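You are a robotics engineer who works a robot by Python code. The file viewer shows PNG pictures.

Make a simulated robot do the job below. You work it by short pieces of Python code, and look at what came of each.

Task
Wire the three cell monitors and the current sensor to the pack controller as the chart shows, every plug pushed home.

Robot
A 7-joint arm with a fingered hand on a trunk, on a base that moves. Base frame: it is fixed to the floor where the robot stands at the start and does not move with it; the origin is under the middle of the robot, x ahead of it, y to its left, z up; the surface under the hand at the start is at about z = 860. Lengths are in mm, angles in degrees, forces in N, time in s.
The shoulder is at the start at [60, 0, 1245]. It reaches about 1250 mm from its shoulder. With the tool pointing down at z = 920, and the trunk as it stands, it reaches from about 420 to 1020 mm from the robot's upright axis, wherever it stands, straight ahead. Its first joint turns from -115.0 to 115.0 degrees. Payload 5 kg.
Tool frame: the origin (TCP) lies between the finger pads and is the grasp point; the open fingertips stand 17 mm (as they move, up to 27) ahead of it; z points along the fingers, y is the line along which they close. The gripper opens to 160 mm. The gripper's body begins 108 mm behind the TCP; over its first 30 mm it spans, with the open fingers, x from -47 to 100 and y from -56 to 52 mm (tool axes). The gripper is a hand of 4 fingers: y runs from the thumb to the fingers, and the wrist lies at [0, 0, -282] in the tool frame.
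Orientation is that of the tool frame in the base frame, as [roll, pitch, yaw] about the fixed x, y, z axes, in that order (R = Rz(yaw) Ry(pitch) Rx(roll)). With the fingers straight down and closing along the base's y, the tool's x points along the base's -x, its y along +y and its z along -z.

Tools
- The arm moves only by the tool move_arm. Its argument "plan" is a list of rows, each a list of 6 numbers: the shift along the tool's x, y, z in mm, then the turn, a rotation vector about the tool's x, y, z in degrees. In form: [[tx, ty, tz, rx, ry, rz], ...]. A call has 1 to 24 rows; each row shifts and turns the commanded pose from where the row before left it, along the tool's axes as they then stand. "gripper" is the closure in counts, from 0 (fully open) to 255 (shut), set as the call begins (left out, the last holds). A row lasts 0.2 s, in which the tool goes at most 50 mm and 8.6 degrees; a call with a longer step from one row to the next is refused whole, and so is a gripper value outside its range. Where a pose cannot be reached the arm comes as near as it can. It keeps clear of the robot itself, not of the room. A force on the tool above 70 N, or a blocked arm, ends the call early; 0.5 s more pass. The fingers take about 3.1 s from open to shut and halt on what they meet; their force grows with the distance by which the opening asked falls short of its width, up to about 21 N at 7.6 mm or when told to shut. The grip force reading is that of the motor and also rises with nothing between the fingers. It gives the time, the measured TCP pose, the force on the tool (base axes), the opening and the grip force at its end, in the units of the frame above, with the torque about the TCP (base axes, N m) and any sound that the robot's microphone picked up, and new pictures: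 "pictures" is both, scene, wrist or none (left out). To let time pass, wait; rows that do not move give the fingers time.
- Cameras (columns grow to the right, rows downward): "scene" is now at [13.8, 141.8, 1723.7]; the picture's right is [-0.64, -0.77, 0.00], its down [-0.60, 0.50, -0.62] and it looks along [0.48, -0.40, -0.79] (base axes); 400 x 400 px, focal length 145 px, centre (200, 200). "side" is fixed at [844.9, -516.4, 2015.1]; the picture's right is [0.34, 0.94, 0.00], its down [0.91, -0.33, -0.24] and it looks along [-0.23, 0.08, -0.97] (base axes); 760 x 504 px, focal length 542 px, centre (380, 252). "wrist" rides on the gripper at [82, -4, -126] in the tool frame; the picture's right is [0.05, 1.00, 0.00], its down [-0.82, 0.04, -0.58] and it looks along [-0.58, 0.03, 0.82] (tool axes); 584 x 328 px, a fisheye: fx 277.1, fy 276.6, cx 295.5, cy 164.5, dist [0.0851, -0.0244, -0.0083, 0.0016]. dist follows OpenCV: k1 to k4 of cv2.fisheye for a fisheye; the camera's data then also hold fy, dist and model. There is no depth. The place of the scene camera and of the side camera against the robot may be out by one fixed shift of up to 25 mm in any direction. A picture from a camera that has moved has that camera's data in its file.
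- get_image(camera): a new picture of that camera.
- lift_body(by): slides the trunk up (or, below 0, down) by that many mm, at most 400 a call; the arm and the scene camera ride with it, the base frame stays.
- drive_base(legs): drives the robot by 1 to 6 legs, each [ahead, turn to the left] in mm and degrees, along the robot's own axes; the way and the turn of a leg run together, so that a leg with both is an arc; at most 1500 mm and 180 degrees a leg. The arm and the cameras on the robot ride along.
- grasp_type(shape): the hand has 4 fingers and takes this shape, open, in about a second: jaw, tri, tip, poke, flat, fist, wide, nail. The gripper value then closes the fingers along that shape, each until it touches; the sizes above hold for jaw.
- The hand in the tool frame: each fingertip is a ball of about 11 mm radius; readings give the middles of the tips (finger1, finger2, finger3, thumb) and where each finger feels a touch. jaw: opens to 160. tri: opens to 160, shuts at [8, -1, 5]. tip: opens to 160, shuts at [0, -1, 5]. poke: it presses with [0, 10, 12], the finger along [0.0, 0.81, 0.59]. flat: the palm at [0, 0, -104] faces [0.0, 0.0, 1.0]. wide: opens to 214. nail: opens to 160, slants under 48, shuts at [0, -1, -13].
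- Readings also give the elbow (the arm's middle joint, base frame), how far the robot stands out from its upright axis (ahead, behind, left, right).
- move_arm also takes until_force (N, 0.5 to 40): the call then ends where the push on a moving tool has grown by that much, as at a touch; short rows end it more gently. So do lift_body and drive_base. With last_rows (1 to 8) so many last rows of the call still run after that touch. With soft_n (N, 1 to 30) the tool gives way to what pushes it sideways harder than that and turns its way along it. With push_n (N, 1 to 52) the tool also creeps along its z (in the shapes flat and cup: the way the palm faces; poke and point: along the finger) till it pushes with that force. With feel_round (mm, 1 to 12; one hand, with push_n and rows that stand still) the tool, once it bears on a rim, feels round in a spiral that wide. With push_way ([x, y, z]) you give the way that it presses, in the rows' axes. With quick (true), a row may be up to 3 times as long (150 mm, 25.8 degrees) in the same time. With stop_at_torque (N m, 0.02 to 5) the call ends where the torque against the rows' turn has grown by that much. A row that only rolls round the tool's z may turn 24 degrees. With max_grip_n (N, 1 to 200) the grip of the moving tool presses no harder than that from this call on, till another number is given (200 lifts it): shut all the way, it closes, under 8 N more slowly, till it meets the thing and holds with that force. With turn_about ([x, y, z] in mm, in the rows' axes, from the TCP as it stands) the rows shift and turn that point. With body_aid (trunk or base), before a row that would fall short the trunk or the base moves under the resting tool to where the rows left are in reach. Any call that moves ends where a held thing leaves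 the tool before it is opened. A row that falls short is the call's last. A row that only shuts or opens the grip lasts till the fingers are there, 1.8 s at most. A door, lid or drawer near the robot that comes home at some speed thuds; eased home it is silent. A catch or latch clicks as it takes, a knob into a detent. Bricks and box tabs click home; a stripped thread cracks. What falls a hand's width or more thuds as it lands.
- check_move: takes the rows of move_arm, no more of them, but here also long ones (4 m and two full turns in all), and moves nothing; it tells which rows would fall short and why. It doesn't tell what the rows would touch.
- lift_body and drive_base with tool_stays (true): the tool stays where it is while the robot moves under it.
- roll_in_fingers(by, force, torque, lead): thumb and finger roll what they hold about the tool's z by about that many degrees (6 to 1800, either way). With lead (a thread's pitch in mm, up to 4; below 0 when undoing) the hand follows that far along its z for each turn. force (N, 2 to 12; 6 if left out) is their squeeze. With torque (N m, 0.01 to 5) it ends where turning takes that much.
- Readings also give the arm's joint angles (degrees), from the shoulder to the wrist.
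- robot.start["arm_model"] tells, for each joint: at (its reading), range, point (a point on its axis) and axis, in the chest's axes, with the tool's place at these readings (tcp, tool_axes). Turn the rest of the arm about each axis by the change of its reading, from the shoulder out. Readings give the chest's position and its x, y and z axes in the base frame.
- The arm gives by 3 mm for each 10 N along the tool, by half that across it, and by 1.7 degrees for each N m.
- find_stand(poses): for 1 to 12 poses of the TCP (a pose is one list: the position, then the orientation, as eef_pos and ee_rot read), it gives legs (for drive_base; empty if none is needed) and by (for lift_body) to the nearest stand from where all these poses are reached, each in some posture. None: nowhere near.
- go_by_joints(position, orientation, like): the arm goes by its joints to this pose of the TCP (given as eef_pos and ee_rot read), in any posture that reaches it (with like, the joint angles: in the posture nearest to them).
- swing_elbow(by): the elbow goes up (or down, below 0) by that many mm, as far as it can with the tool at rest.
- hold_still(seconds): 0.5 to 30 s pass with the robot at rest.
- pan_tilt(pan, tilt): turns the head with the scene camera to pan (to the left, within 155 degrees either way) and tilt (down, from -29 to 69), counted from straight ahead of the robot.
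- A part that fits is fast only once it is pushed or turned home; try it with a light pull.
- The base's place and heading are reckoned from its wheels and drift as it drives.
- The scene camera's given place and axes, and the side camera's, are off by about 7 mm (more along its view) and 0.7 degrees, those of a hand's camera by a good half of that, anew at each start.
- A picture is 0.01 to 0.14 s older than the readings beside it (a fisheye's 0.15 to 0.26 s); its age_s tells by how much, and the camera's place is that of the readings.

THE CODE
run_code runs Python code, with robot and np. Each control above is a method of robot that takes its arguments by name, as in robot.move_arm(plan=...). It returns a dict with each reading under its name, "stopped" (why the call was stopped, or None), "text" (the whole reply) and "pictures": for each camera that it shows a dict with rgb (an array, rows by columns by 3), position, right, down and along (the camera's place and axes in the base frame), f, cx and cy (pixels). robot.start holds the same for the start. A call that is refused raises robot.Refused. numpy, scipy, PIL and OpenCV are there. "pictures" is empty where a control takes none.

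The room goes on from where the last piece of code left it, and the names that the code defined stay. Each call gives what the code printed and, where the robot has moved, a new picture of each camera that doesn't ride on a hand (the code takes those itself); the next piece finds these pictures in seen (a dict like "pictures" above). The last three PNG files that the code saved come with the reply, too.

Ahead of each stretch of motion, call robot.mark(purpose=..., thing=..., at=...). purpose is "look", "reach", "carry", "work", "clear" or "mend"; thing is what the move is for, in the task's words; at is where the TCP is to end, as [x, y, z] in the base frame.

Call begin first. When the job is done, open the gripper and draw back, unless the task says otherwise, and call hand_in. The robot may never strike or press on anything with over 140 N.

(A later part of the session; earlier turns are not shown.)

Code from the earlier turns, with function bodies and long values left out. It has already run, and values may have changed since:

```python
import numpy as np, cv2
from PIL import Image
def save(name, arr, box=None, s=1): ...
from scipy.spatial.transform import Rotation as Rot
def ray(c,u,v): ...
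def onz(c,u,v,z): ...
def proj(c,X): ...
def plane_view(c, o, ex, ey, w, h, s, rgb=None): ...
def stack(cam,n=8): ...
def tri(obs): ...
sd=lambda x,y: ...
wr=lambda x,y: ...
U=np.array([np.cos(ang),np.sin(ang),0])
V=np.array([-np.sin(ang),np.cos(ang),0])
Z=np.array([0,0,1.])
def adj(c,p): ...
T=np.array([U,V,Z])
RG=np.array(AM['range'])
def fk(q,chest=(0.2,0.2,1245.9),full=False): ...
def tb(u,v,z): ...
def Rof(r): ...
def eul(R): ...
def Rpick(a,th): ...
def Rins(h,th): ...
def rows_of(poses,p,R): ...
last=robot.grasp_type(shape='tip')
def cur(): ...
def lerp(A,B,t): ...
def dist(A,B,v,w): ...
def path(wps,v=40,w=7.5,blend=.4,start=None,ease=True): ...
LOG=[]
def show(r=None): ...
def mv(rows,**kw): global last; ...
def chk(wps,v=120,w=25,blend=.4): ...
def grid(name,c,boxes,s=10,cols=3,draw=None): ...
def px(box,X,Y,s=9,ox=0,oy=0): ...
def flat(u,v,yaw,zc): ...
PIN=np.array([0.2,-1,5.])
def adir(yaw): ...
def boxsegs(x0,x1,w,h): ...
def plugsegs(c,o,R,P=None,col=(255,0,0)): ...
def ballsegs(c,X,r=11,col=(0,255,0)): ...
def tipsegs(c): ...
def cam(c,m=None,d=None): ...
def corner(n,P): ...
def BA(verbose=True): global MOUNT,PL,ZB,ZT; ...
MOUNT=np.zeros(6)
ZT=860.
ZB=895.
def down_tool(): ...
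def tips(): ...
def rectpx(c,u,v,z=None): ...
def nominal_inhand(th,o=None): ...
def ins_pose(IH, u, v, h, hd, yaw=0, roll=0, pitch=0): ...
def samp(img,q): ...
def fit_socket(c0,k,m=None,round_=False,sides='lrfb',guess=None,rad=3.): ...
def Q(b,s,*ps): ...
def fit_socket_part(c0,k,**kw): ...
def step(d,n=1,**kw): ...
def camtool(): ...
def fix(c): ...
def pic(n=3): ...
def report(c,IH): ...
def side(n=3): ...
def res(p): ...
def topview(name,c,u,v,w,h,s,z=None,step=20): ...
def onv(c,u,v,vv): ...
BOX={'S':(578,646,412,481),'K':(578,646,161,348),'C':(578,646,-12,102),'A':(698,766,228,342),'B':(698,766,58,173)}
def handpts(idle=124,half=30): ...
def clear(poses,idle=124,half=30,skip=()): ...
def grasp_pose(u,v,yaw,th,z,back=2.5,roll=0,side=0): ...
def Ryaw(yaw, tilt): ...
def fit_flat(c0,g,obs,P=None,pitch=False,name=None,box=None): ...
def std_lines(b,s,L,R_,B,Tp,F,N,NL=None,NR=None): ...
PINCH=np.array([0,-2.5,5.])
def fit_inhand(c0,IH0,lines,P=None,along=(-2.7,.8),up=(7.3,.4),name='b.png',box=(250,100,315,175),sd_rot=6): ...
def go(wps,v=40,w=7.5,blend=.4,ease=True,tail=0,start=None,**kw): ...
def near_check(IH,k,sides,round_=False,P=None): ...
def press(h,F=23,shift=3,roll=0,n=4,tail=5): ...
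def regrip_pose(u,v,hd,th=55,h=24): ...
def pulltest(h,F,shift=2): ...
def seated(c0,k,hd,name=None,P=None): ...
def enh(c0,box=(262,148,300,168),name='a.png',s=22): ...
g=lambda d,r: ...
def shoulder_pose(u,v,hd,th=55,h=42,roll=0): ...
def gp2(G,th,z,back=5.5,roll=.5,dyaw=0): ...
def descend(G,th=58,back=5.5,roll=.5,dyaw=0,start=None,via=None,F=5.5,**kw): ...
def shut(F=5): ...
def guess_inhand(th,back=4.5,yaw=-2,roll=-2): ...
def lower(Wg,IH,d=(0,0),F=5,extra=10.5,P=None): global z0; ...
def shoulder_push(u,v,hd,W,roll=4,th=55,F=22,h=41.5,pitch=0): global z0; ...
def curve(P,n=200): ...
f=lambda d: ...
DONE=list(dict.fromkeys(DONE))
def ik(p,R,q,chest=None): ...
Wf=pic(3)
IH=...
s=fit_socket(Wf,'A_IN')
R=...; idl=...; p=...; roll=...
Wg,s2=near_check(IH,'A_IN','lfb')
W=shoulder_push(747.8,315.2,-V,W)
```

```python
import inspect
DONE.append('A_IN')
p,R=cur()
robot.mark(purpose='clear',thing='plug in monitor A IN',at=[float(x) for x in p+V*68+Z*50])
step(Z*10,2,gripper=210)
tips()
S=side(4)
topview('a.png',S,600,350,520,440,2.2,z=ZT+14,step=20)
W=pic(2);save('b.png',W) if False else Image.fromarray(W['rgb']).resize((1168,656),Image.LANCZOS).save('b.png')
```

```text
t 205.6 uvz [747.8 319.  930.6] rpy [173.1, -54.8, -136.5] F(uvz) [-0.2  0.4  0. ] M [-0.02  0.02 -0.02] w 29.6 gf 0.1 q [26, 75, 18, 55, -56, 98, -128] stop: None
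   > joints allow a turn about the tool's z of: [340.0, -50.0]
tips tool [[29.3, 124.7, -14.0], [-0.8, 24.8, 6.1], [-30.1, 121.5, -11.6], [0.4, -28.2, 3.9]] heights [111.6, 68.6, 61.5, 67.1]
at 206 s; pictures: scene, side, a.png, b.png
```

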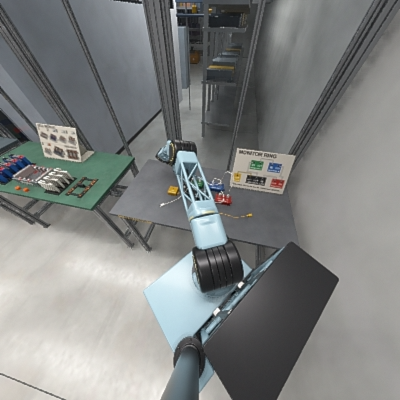

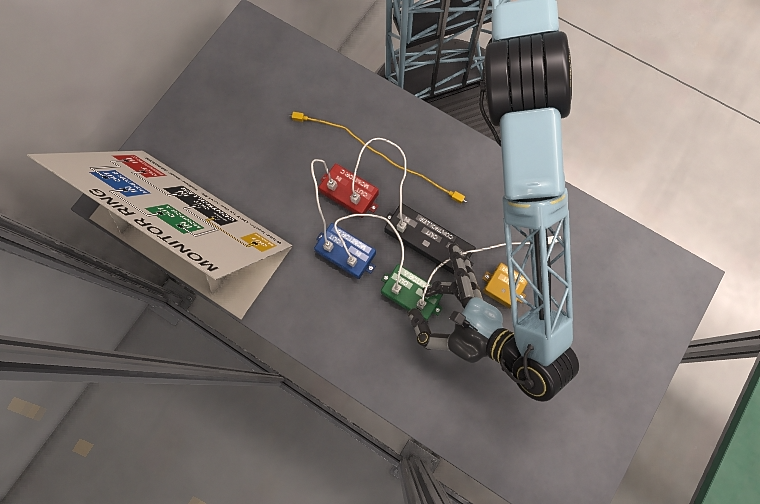

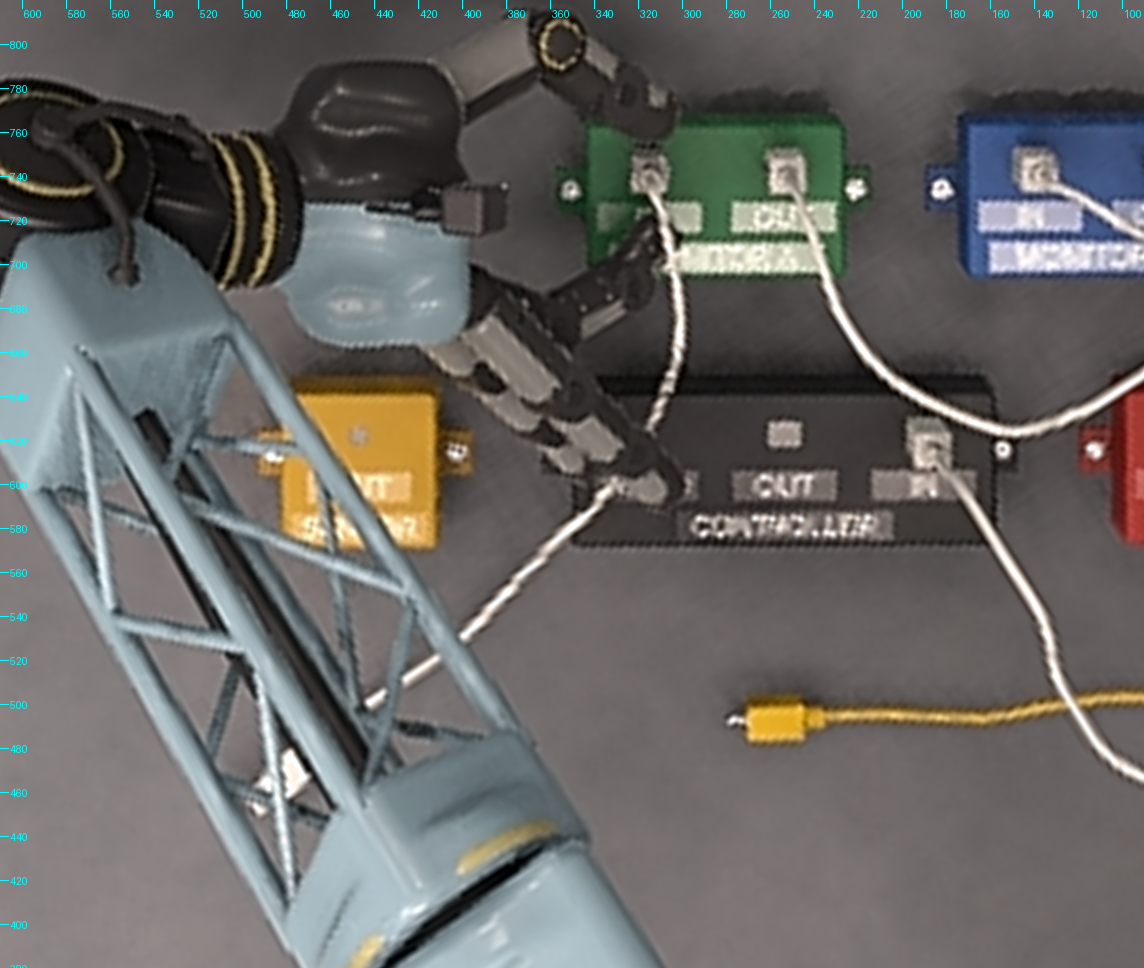

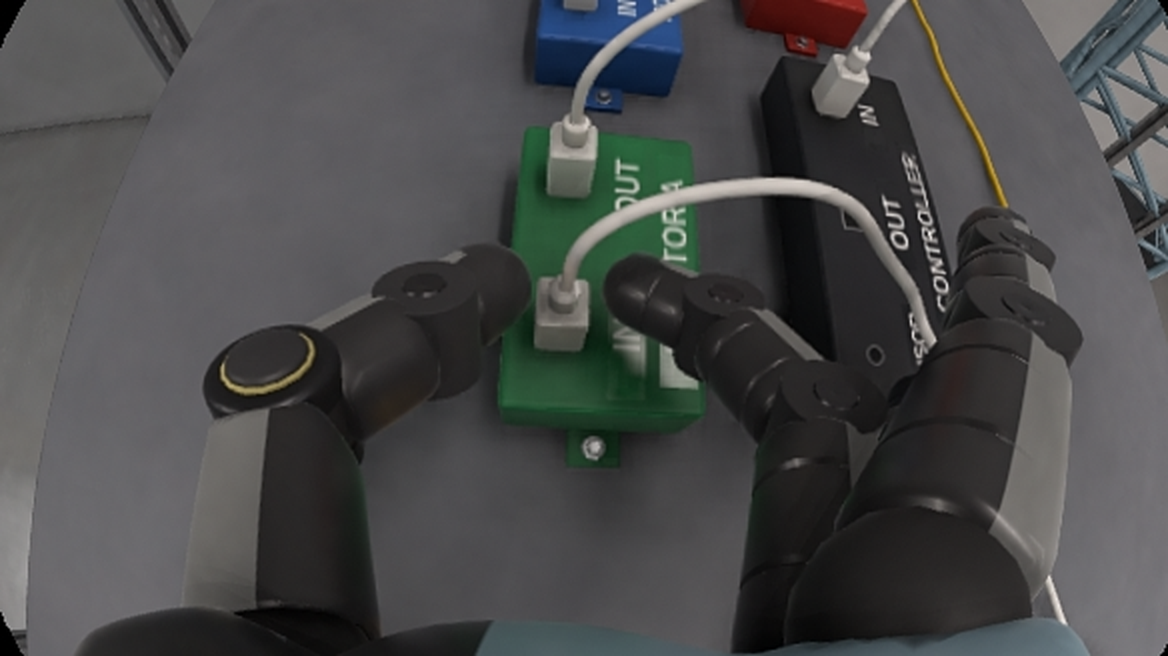

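```python
topview('a.png',S,480,470,120,110,8,z=ZT+12,step=10)
p,R=cur()
for yaw in (130,140):
    G=grasp_pose(467,483,yaw,72,960)
    wps=[(p+V*45+Z*14,R),(p+V*85+Z*60-U*15,R),G]
    ps=chk(wps); clear(path(wps))
    print(ik(*G,last['joint angles']), ik(*gp2((467,483,yaw),57,877,6),last['joint angles']))
print(RG)
```

```text
4 rows: every row is in reach
clearance: {'S': (42, 0, [-30.0, 113.0, -32.0]), 'K': (27, 0, [-30.0, 124.0, -14.0]), 'A': (27, 0, [0.0, -34.0, 7.0]), 'A_IN': (14, 0, [0.0, -34.0, 7.0])}
(array([  63.,   64.,   66.,  112.,  -57.,   47., -138.]), np.float64(0.0)) (array([  70.,   81.,   67.,  109.,  -58.,   43., -149.]), np.float64(0.0))
5 rows: every row is in reach
clearance: {'S': (42, 1, [-30.0, 124.0, -14.0]), 'K': (26, 0, [-30.0, 124.0, -14.0]), 'A': (27, 0, [0.0, -34.0, 7.0]), 'A_IN': (14, 0, [0.0, -34.0, 7.0])}
(array([  62.,   67.,   68.,  109.,  -56.,   52., -148.]), np.float64(0.0)) (array([  68.,   83.,   68.,  104.,  -55.,   51., -161.]), np.float64(0.0))
[[-112.  112.]
 [ -18.  155.]
 [-147.  147.]
 [   2.  147.]
 [-164.  164.]
 [-115.  115.]
 [-172.  172.]]
at 206 s; pictures: scene, side, a.png
```

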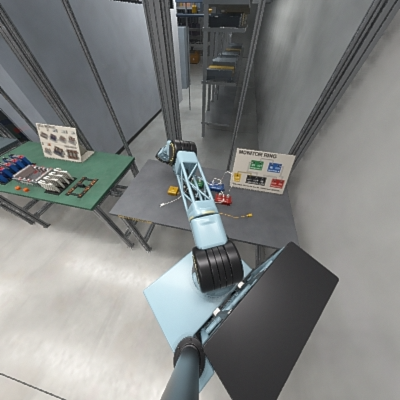

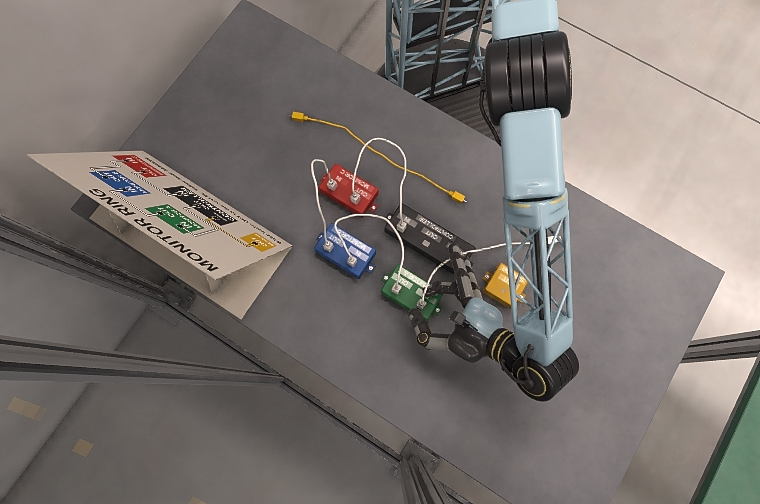

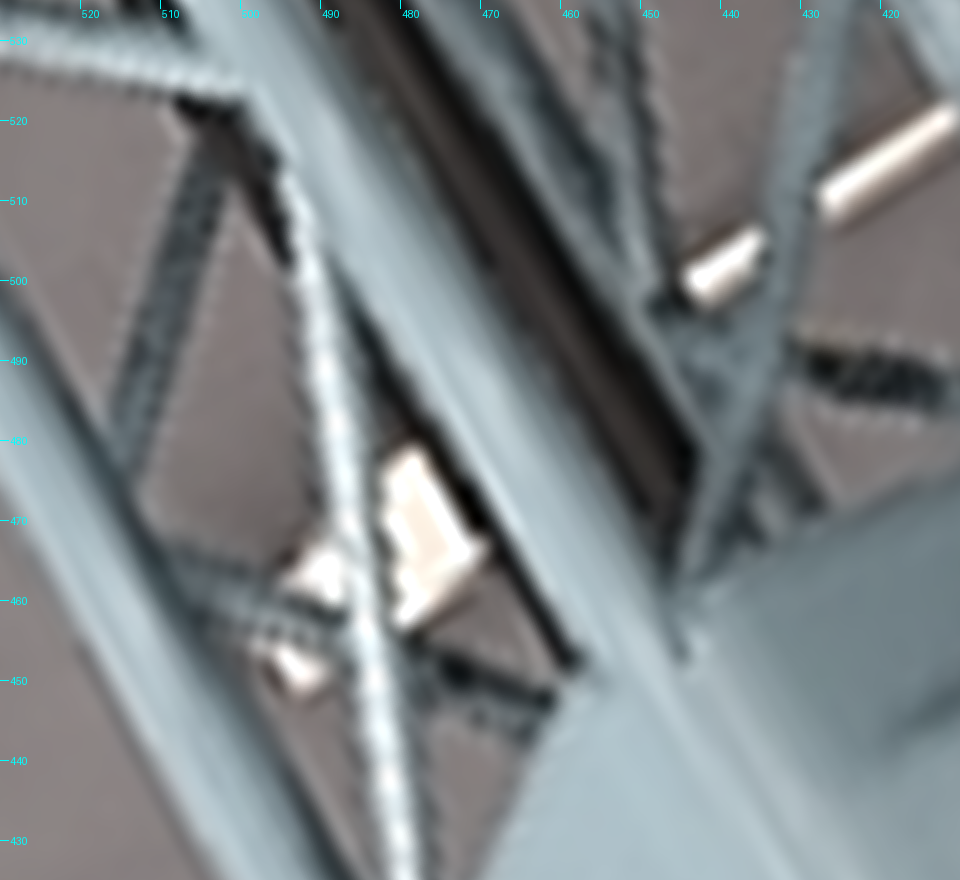

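```python
p,R=cur()
G0=grasp_pose(465,482,130,72,960)
wps=[(p+V*45+Z*14,R),(p+V*90+Z*65-U*20,R),G0]
ps=path(wps,30,7)
rows=rows_of(ps,*cur())
k=next(i for i,(a,b) in enumerate(ps) if (a-p)@V>70)+1
print(len(rows),k)
robot.mark(purpose='clear',thing='plug in monitor A IN',at=[float(x) for x in ps[k-1][0]])
mv(rows[:k]);show()
if not last['stopped']:
    robot.mark(purpose='reach',thing='free plug of the lead from monitor A IN',at=[float(x) for x in G0[0]])
    mv(rows[k:]);show()
W=pic(3)
topview('c.png',cam(W),465,482,100,80,10,z=ZT+14.7,step=10)
S=side(4);topview('a.png',S,600,350,520,440,2.2,z=ZT+14,step=20)
Image.fromarray(W['rgb']).resize((1168,656),Image.LANCZOS).save('b.png')
```

```text
16 4
t 206.9 uvz [725.8 399.7 983.1] rpy [172.9, -53.3, -135.6] F(uvz) [-0.3  0.4 -0.4] M [-0.04  0.02 -0.03] w 28.5 gf 0.0 q [20, 74, 19, 48, -53, 104, -130] stop: None
   > joints allow a turn about the tool's z of: [330.0, -40.0]
t 209.8 uvz [466.5 479.7 966.6] rpy [180.0, 17.9, -102.3] F(uvz) [-0.7 -0.2 -0.3] M [ 0.   -0.01  0.02] w 28.4 gf 0.1 q [57, 55, 55, 112, -42, 38, -149] stop: None
   > joints allow a turn about the tool's z of: [360.0, -40.0]
at 210 s; pictures: scene, side, c.png, a.png, b.png
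```

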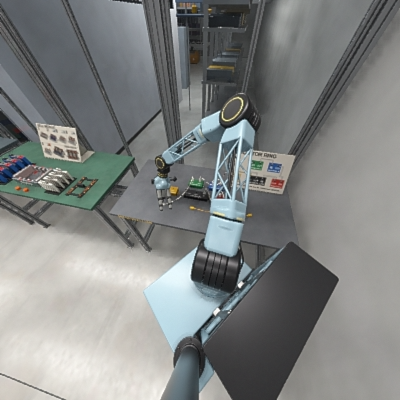

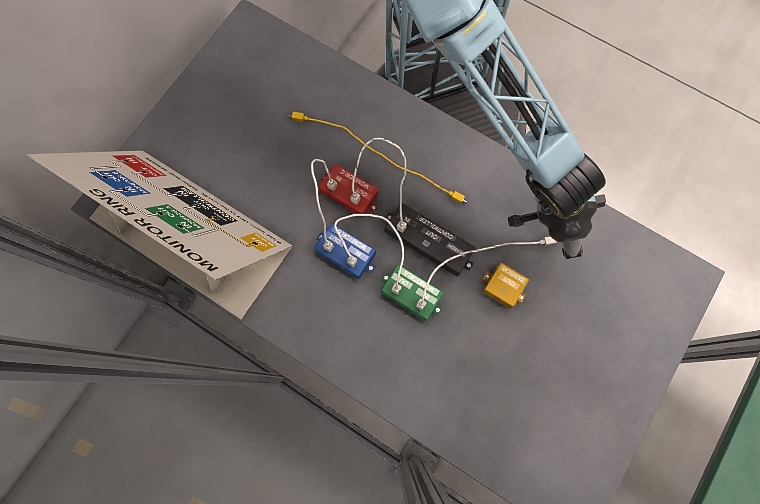

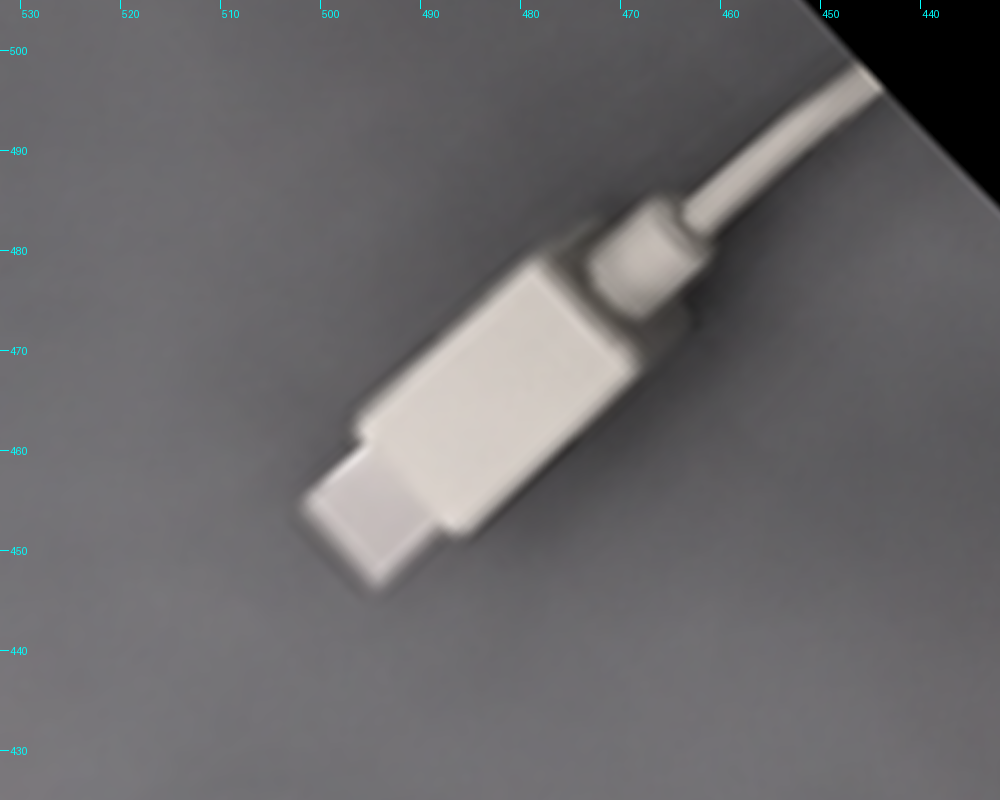

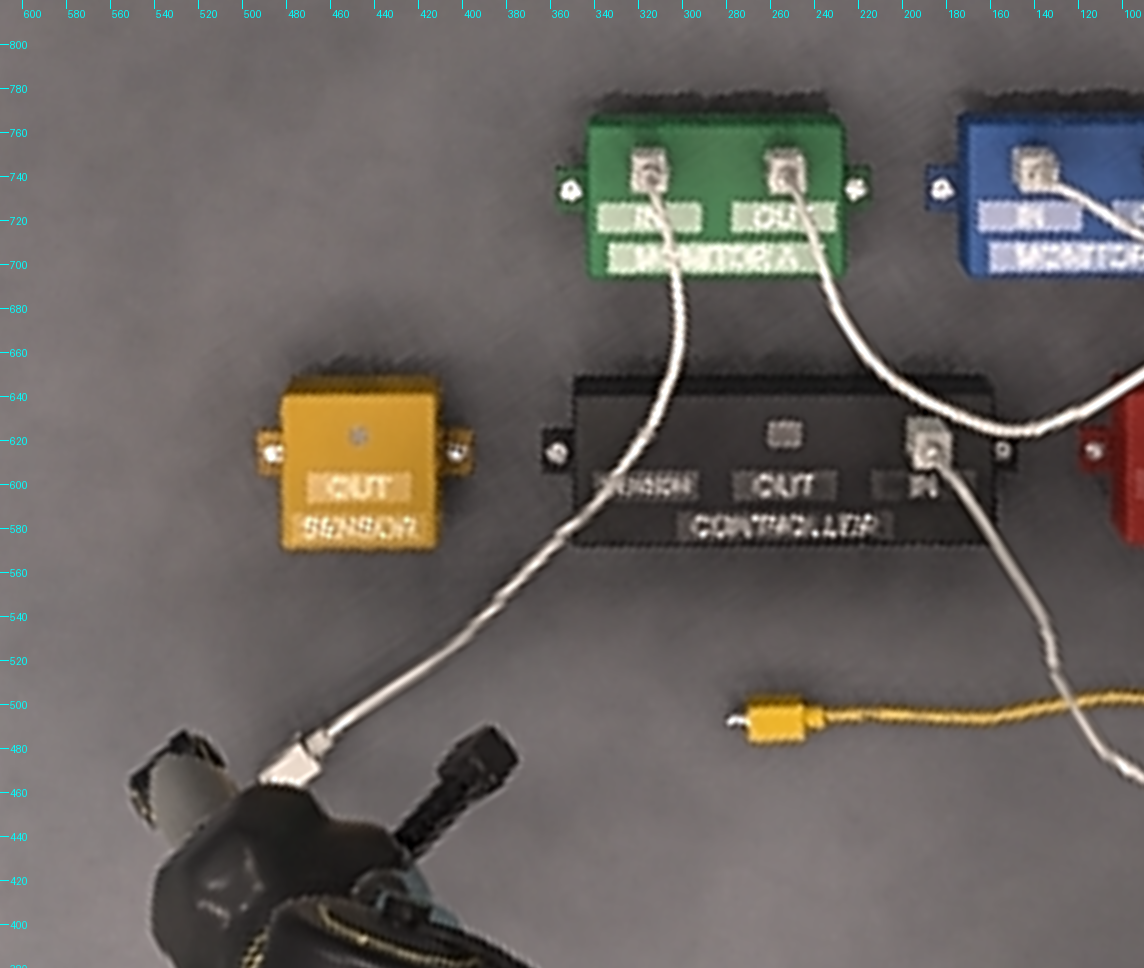

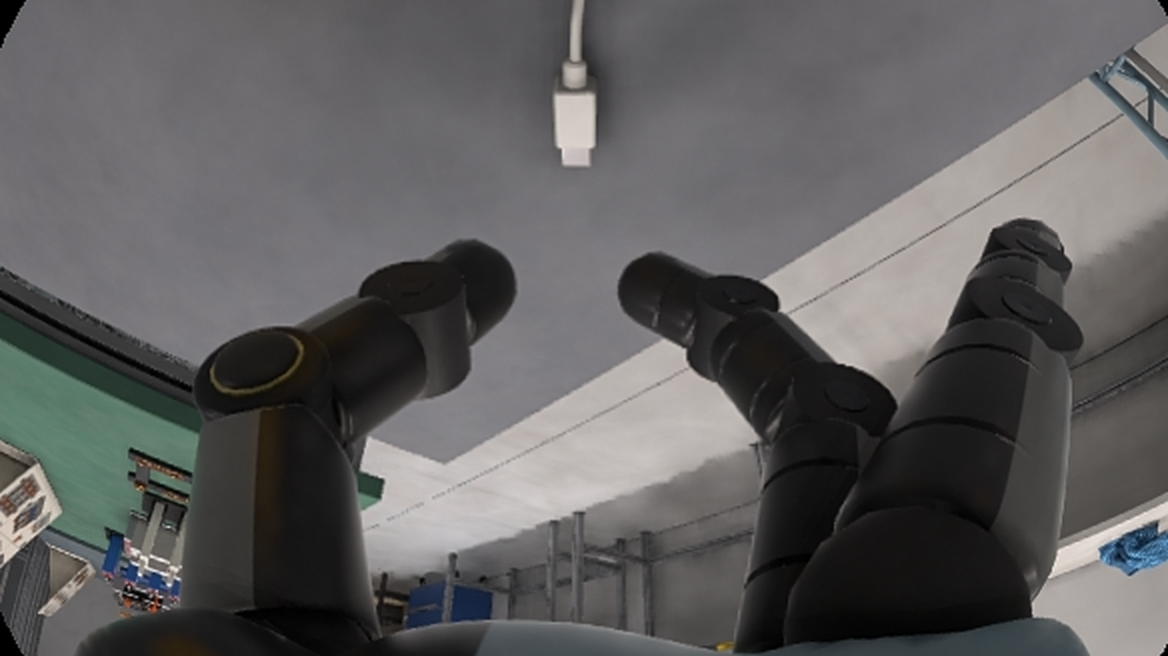

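```python
for i,r in enumerate(LOG[-75:]):
    t=np.array(r['fingertips']);print(r['time'],'z',round(r['eef_pos'][2]),'w',r['width'],'gf',r['gripper_force'],'f1',t[0].round().tolist(),'f2',t[1].round().tolist(),'f3',t[2].round().tolist(),'th',t[3].round().tolist(),'F',np.round(T@np.array(r['ft_force'])).tolist())
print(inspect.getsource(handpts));print(BOX)
```

```text
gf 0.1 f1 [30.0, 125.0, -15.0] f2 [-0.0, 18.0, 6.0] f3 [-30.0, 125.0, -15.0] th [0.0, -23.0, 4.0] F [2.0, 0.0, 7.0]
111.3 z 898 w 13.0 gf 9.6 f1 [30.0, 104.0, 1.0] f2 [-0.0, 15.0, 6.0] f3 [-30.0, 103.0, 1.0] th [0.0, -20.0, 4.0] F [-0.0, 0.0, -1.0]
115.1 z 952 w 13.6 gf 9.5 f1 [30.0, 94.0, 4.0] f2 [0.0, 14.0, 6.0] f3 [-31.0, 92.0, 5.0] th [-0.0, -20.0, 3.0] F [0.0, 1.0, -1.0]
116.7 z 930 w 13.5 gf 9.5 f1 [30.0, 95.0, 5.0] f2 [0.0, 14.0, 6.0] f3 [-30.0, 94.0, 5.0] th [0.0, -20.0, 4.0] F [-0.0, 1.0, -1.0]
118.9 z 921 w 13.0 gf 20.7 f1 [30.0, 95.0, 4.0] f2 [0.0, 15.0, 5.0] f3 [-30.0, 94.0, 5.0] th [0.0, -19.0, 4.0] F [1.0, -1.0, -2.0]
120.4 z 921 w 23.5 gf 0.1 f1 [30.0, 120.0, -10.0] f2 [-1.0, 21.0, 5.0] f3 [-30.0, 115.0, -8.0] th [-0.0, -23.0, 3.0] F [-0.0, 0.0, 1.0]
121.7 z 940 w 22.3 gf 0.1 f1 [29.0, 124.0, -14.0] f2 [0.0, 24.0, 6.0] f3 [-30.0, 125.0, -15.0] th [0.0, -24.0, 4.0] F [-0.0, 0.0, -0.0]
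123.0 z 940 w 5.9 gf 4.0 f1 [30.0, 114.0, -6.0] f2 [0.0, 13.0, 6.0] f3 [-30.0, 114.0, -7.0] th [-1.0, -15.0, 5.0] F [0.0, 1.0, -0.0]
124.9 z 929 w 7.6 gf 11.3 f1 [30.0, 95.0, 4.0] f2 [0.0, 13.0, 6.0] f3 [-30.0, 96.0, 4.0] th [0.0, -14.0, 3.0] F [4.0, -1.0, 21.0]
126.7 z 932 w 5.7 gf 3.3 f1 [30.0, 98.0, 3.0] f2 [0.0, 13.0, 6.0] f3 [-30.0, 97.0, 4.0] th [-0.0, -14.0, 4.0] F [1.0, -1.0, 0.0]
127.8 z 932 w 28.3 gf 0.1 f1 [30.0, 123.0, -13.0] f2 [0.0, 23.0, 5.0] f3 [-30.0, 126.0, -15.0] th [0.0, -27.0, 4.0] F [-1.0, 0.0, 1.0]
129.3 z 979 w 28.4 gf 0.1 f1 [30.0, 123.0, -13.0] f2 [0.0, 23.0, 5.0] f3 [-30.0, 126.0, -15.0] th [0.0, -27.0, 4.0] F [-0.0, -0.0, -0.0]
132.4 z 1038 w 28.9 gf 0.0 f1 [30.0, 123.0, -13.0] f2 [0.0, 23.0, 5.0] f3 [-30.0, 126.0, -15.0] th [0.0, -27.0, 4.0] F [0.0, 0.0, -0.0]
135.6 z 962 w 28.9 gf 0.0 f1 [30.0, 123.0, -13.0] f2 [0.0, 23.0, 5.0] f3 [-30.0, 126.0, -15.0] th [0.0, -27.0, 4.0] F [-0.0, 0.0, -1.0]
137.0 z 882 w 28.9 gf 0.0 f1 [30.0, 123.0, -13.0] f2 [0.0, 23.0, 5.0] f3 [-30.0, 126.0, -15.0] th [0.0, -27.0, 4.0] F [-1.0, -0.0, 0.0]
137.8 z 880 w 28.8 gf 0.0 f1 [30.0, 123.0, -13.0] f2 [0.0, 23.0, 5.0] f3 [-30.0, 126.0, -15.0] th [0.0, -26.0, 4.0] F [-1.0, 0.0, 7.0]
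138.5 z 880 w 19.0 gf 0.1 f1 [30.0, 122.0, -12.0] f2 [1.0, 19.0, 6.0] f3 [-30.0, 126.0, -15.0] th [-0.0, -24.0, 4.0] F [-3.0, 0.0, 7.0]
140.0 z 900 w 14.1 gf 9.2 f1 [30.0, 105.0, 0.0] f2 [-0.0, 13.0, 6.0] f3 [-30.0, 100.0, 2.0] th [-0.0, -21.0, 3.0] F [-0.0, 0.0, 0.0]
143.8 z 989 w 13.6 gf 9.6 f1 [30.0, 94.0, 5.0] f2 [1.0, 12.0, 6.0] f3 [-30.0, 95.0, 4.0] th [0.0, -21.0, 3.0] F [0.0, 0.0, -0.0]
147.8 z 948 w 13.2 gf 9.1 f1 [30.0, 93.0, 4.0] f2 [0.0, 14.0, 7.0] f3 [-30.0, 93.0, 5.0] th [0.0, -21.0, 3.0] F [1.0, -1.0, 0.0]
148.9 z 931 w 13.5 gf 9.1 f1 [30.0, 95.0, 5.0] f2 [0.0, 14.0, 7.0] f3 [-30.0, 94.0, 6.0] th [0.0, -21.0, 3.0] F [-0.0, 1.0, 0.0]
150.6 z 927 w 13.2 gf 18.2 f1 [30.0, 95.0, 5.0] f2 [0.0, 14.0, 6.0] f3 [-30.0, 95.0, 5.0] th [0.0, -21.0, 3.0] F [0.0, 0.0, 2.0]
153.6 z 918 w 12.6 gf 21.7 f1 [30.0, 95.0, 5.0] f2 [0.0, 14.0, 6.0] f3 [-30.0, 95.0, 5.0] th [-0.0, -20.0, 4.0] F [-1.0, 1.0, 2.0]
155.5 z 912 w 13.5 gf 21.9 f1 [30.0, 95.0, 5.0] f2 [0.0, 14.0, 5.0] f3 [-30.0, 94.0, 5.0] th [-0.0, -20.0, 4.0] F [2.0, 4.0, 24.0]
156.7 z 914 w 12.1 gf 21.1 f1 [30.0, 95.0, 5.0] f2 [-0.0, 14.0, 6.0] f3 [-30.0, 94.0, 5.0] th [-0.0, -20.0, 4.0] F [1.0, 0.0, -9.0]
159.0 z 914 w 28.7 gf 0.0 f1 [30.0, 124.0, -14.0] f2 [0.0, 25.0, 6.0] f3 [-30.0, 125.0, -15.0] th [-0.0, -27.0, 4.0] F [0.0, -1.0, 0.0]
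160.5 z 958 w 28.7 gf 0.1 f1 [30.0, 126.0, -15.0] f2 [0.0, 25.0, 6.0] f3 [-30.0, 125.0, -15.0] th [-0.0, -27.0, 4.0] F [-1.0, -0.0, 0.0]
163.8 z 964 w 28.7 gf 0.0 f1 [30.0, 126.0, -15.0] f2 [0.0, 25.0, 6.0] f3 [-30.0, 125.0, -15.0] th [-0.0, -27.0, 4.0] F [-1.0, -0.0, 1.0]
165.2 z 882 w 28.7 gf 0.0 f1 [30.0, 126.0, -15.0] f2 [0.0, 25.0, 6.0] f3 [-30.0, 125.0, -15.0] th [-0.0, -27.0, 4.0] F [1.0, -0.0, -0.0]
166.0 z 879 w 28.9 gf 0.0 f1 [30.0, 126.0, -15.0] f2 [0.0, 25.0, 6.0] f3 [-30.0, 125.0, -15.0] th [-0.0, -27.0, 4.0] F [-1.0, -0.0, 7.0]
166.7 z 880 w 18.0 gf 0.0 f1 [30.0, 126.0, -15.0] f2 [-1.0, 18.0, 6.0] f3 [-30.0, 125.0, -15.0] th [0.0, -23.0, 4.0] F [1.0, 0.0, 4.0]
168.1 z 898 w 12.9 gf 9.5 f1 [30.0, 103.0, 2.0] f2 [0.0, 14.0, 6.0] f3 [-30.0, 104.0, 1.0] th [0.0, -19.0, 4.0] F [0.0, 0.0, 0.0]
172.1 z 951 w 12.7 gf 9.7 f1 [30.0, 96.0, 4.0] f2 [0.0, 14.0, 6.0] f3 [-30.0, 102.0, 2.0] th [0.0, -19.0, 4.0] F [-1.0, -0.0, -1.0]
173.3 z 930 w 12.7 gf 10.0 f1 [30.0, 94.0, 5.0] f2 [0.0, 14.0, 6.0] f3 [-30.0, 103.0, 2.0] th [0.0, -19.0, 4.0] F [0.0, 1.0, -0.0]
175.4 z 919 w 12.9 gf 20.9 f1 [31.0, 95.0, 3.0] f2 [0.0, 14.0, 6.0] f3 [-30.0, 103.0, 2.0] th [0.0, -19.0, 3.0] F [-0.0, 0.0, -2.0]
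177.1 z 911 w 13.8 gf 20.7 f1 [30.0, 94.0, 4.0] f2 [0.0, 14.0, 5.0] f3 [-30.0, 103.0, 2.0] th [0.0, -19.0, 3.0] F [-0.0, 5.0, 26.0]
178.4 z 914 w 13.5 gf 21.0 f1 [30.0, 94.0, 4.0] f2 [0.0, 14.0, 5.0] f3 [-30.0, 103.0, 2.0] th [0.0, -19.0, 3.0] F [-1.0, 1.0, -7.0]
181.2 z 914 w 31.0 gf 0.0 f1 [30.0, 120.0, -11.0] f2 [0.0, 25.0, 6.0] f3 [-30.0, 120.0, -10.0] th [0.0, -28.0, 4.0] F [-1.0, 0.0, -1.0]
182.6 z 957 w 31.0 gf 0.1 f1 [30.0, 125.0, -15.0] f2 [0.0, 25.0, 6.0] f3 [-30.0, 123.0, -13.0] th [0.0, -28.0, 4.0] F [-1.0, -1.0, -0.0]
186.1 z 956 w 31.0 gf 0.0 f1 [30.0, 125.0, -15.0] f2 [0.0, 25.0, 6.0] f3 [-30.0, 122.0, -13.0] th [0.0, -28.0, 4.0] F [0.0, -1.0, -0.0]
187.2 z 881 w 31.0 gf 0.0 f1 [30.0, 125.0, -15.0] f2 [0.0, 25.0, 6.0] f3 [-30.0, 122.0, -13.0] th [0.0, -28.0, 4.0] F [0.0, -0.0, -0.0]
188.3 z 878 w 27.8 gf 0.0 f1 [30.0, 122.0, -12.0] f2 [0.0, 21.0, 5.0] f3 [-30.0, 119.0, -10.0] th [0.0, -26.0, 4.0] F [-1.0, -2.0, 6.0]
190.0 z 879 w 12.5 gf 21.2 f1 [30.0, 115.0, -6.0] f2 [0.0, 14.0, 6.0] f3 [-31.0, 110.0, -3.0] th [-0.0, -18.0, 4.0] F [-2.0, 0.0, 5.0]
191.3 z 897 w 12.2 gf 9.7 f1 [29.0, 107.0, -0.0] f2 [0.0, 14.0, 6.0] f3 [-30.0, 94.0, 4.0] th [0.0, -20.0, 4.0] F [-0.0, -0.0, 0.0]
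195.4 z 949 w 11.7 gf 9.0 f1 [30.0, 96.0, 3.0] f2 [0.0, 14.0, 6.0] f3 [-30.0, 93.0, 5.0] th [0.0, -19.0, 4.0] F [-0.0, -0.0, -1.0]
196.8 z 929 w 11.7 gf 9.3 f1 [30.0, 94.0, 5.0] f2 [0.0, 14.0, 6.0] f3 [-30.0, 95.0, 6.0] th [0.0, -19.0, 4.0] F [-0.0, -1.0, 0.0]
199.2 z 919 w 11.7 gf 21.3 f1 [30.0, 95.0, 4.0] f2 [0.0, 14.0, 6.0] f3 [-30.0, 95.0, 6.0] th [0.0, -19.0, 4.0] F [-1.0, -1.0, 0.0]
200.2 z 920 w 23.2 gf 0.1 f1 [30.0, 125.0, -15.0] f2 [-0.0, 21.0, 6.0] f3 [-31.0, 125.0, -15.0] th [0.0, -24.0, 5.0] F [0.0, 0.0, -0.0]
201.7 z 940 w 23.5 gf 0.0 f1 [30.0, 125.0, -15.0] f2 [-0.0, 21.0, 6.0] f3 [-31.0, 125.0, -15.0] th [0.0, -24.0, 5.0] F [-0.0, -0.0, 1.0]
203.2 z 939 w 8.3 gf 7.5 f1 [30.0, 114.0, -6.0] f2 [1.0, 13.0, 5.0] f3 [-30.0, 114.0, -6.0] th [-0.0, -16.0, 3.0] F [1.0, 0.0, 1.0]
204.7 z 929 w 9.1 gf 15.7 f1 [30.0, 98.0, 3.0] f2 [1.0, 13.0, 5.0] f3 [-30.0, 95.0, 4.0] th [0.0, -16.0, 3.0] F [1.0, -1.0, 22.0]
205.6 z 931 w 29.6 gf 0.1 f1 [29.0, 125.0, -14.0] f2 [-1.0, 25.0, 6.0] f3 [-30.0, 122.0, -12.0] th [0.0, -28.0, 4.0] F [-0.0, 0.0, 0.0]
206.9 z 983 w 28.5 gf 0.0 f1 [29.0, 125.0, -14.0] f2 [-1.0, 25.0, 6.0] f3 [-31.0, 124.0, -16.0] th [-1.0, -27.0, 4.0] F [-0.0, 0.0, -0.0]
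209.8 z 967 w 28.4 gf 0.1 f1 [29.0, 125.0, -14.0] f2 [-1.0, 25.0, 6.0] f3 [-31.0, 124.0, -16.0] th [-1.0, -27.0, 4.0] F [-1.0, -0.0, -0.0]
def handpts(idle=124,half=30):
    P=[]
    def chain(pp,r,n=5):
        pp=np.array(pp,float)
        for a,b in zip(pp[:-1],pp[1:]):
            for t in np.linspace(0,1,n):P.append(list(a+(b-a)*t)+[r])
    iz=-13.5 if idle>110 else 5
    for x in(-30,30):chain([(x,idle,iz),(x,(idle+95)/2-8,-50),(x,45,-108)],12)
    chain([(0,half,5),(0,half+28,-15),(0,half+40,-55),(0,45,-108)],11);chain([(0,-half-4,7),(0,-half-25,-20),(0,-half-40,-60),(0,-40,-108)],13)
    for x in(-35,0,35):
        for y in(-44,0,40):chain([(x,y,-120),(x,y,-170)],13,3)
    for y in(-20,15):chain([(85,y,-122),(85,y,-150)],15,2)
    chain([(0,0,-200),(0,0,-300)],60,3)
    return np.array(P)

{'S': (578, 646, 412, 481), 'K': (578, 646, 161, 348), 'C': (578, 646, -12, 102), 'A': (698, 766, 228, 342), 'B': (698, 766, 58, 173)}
at 210 s; pictures: none, as the robot has not moved
```

```python
G=(465.3,482.3,132.9)
print('last IH',IH[0].round(1),np.degrees(np.arctan2(-IH[1][0,0],IH[1][2,0])).round(1))
q0=last['joint angles']
IH1=guess_inhand(57,5.7,-1.5)
pk=gp2(G,57,877,6,.5,-2)
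P1=ins_pose(IH1,628.3,255,22,U);P1h=ins_pose(IH1,628.3,255,-12.6,U)
print('T1');
mid=lerp((pk[0]+Z*60,pk[1]),P1,.5)
chk([pk,(pk[0]+Z*30,pk[1]),mid,P1,P1h]);clear([P1h],94,19);clear([P1h],124,19)
q=q0
for P_ in path([pk,(pk[0]+Z*30,pk[1]),mid,P1,P1h],120,25,ease=False):
    q,e=ik(*P_,q);print(q,e)
Fz=np.diag([-1.,-1,1])
print('T2')
def flip(P_): 
    p,R=P_;return p+R@PINCH-R@Fz@PINCH,R@Fz
h0=cur();w1=(h0[0],Rot.from_rotvec(-Z*np.radians(90)).as_matrix()@h0[1])
wp=[w1,flip(gp2(G,65,940,6)),flip(pk),flip((pk[0]+Z*30,pk[1])),flip(mid),flip(P1),flip(P1h)]
chk(wp);clear([flip(P1h)],94,19);clear([flip(P1h)],124,19)
q=q0
for P_ in path(wp,120,25,ease=False):
    q,e=ik(*P_,q);print(q,e)
```

```text
last IH [ 1.2 -2.2 12.6] 56.5
T1
5 rows: every row is in reach
clearance: {'K': (-11, 0, [-30.0, 94.0, 5.0]), 'K_IN': (8, 0, [0.0, 40.0, -10.0]), 'table': (18, 0, [-30.0, 94.0, 5.0])}
clearance: {'K': (4, 0, [0.0, -23.0, 7.0]), 'C': (17, 0, [-30.0, 124.0, -14.0]), 'C_OUT': (40, 0, [30.0, 124.0, -14.0]), 'K_IN': (8, 0, [0.0, 40.0, -10.0]), 'table': (29, 0, [-30.0, 124.0, -14.0])}
[  88.  141.  129.  111. -122.   70. -172.] 17.7
[  85.  108.  110.  119. -122.   51. -172.] 20.0
[  73.   84.   88.  124. -128.   36. -172.] 0.0
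[  71.   85.   82.  132. -156.   52. -161.] 0.0
[  35.   84.   42.  131. -164.   53. -139.] 30.8
T2
12 rows: every row is in reach
clearance: {'K': (-9, 0, [30.0, 92.0, -9.0]), 'K_IN': (12, 0, [0.0, -39.0, -13.0]), 'table': (13, 0, [30.0, 94.0, 5.0])}
clearance: {'S': (17, 0, [30.0, 124.0, -14.0]), 'K': (5, 0, [0.0, -23.0, 7.0]), 'K_IN': (12, 0, [0.0, -39.0, -13.0]), 'table': (22, 0, [30.0, 124.0, -14.0])}
[  62.   78.   78.  116.  -63.   14. -172.] 0.0
[  49.   71.   63.  121.  -54.    3. -152.] 0.0
[  33.   67.   47.  122.  -43.   -2. -133.] 0.0
[  25.   68.   39.  120.  -33.    3. -116.] 0.0
[  26.   70.   39.  115.  -22.   12. -104.] 0.0
[ 31.  72.  40. 111. -11.  21. -94.] 0.0
[ 36.  76.  42. 109.   0.  27. -85.] 0.0
[ 43.  80.  46. 108.   7.  26. -88.] 0.0
[ 32.  72.  34. 115.  -4.  13. -88.] 0.0
[ 14.  71.  16. 123. -10.  -5. -90.] 0.0
[  2.  77.   4. 131.  -8. -30. -98.] 0.0
[  1.  92.   2. 134.  -7. -56. -97.] 0.0
at 210 s; pictures: scene, side
```

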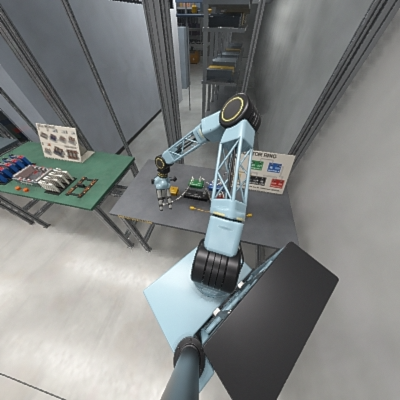

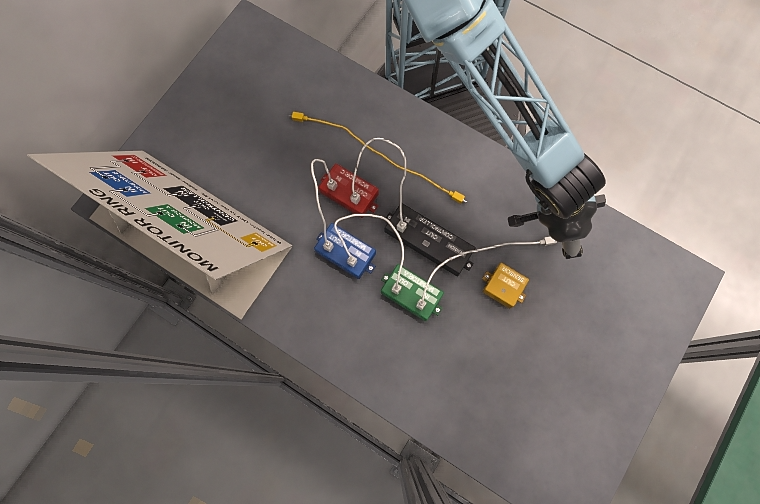

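```python
def gp3(G,th,z,back=6.5,roll=0,dyaw=0,spin=180):
    p0=tb(G[0],G[1],z)-adir(G[2])*back;a=adir(G[2]+dyaw)
    R=Rot.from_rotvec(-a*np.radians(roll)).as_matrix()@Rpick(a,th)@Rot.from_rotvec([0,0,np.radians(spin)]).as_matrix();return p0-R@PIN,R
wp=[gp3(G,69,950,5,0,-3,60),gp3(G,65,935,6,0,-4,120),gp3(G,60,912,7,0,-5,180)]
chk(wp);clear(path(wp),124,30)
print(len(path(wp,25,8)))
robot.mark(purpose='reach',thing='free plug of the lead from monitor A IN',at=[float(x) for x in wp[-1][0]])
go(wp,v=25,w=8,tail=1)
W=pic(3);tips()
topview('c.png',cam(W),465,482,100,80,10,z=ZT+15.5,step=10)
Image.fromarray(W['rgb']).resize((1168,656),Image.LANCZOS).save('b.png')
```

```text
8 rows: every row is in reach
clearance: {'S': (35, 25, [-30.0, 118.0, -23.0]), 'table': (38, 25, [0.0, -34.0, 7.0])}
24
t 215.6 uvz [471.9 474.9 916.7] rpy [-179.8, -30.2, 74.9] F(uvz) [ 0.   0.2 -0.6] M [ 0.01 -0.02  0.  ] w 28.4 gf 0.1 q [40, 49, 24, 111, 24, 30, -30] stop: None
   > joints allow a turn about the tool's z of: [230.0, -210.0]
tips tool [[29.3, 124.7, -14.0], [-0.8, 24.8, 6.1], [-30.6, 124.5, -16.0], [-0.7, -27.3, 3.9]] heights [83.6, 51.3, 55.2, 53.5]
at 216 s; pictures: scene, side, c.png, b.png
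```

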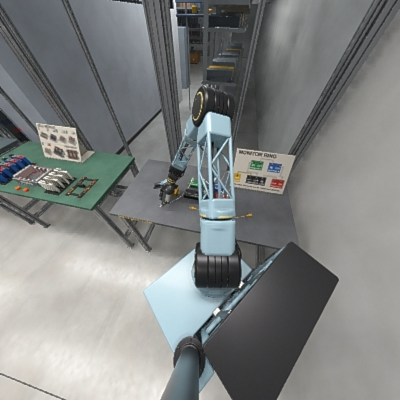

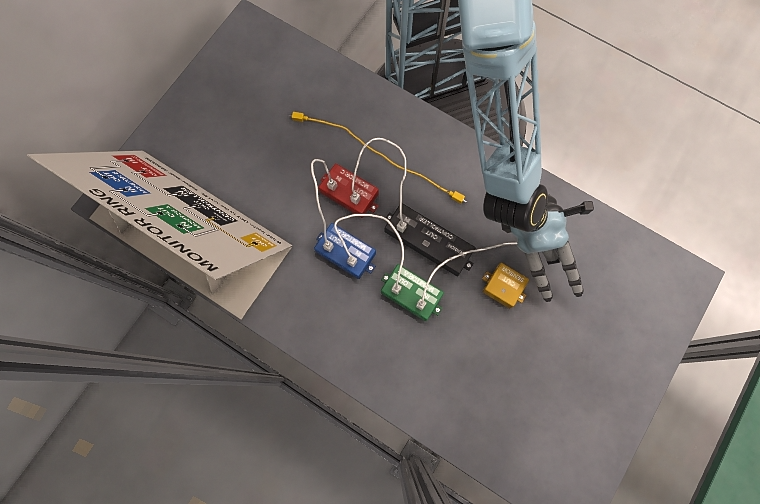

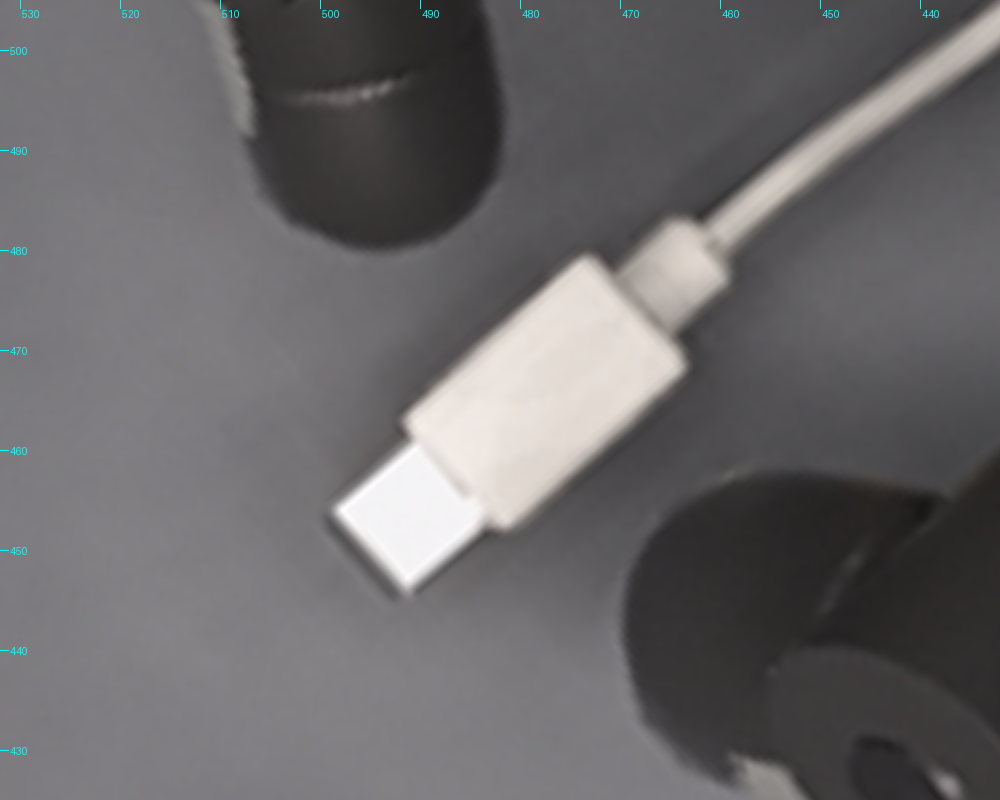

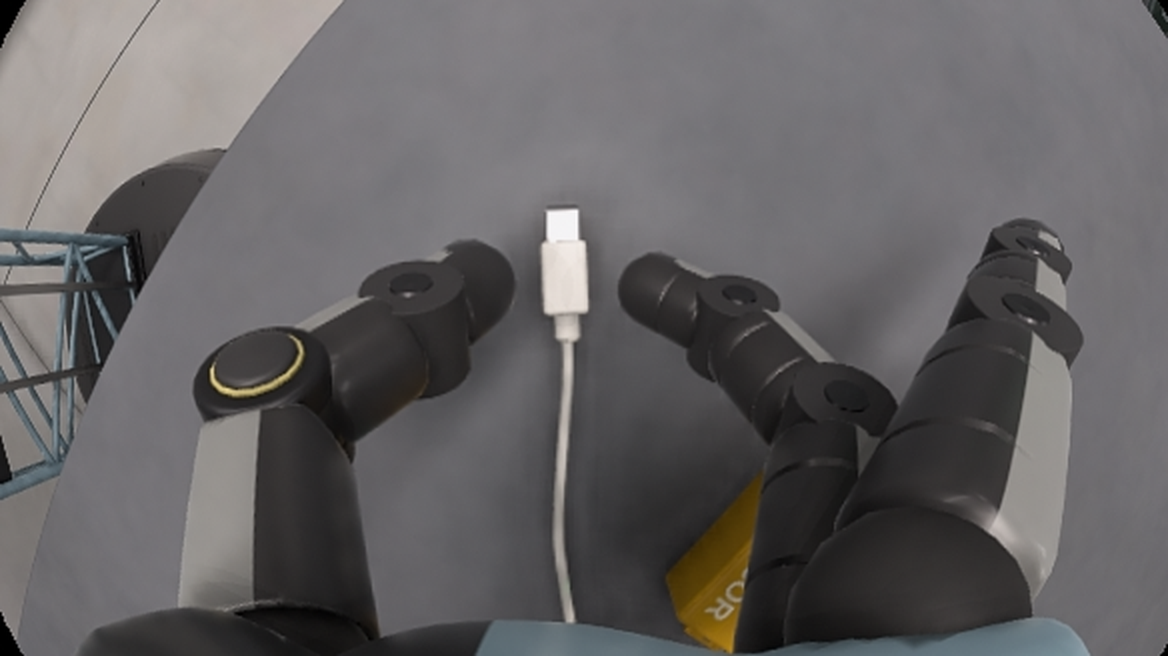

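```python
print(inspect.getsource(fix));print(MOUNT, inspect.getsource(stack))
c=cam(W);p,R=W['tcp']
segs=[]
for t,r in zip(W['tips'][[1,3]],(11,13)):
    X=p+R@t;d=X-c['position'];d/=np.linalg.norm(d);e1=np.cross(d,R[:,0]);e1/=np.linalg.norm(e1);e2=np.cross(d,e1)
    segs.append((proj(c,np.array([X+r*(np.cos(a)*e1+np.sin(a)*e2) for a in np.linspace(0,2*np.pi,30)])),(0,255,0)))
for GG,col in (((465.3,482.3,132.9),(255,0,0)),((465.7,477.4,131.9),(0,128,255))):
    a=adir(GG[2]);segs+=plugsegs(c,tb(GG[0],GG[1],ZT+7.7),np.array([a,np.cross(Z,a),Z]).T,col=col)
grid('a.png',W,[(215,90,355,185)],s=8,draw=segs)
print('cam',(T@c['position']).round(1),'pinch',(T@(p+R@PIN)).round(1),'aim',(T@(wp[-1][0]+wp[-1][1]@PIN)).round(1), np.degrees(Rot.from_matrix(wp[-1][1].T@R).as_rotvec()).round(1))
print('cam in tool',R.T@(c['position']-p), R.T@c['along'],R.T@c['right'])
S=side(4);topview('b.png',S,480,470,160,140,6,z=ZT+15,step=10)
```

```text
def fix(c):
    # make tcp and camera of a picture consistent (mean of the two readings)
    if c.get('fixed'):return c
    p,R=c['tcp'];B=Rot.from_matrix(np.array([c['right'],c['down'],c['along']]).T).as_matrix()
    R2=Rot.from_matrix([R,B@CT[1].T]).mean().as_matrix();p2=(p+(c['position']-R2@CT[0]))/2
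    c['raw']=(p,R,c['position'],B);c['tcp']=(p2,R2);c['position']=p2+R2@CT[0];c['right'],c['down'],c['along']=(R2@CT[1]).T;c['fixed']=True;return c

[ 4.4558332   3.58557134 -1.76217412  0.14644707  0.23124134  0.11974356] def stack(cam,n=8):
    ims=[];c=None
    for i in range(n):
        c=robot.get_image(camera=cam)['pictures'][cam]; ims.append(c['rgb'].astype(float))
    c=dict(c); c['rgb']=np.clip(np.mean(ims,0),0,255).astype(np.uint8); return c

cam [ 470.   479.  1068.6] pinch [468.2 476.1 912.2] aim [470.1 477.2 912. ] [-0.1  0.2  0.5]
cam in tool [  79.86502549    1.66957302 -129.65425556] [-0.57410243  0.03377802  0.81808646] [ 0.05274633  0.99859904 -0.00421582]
at 216 s; pictures: a.png, b.png
```

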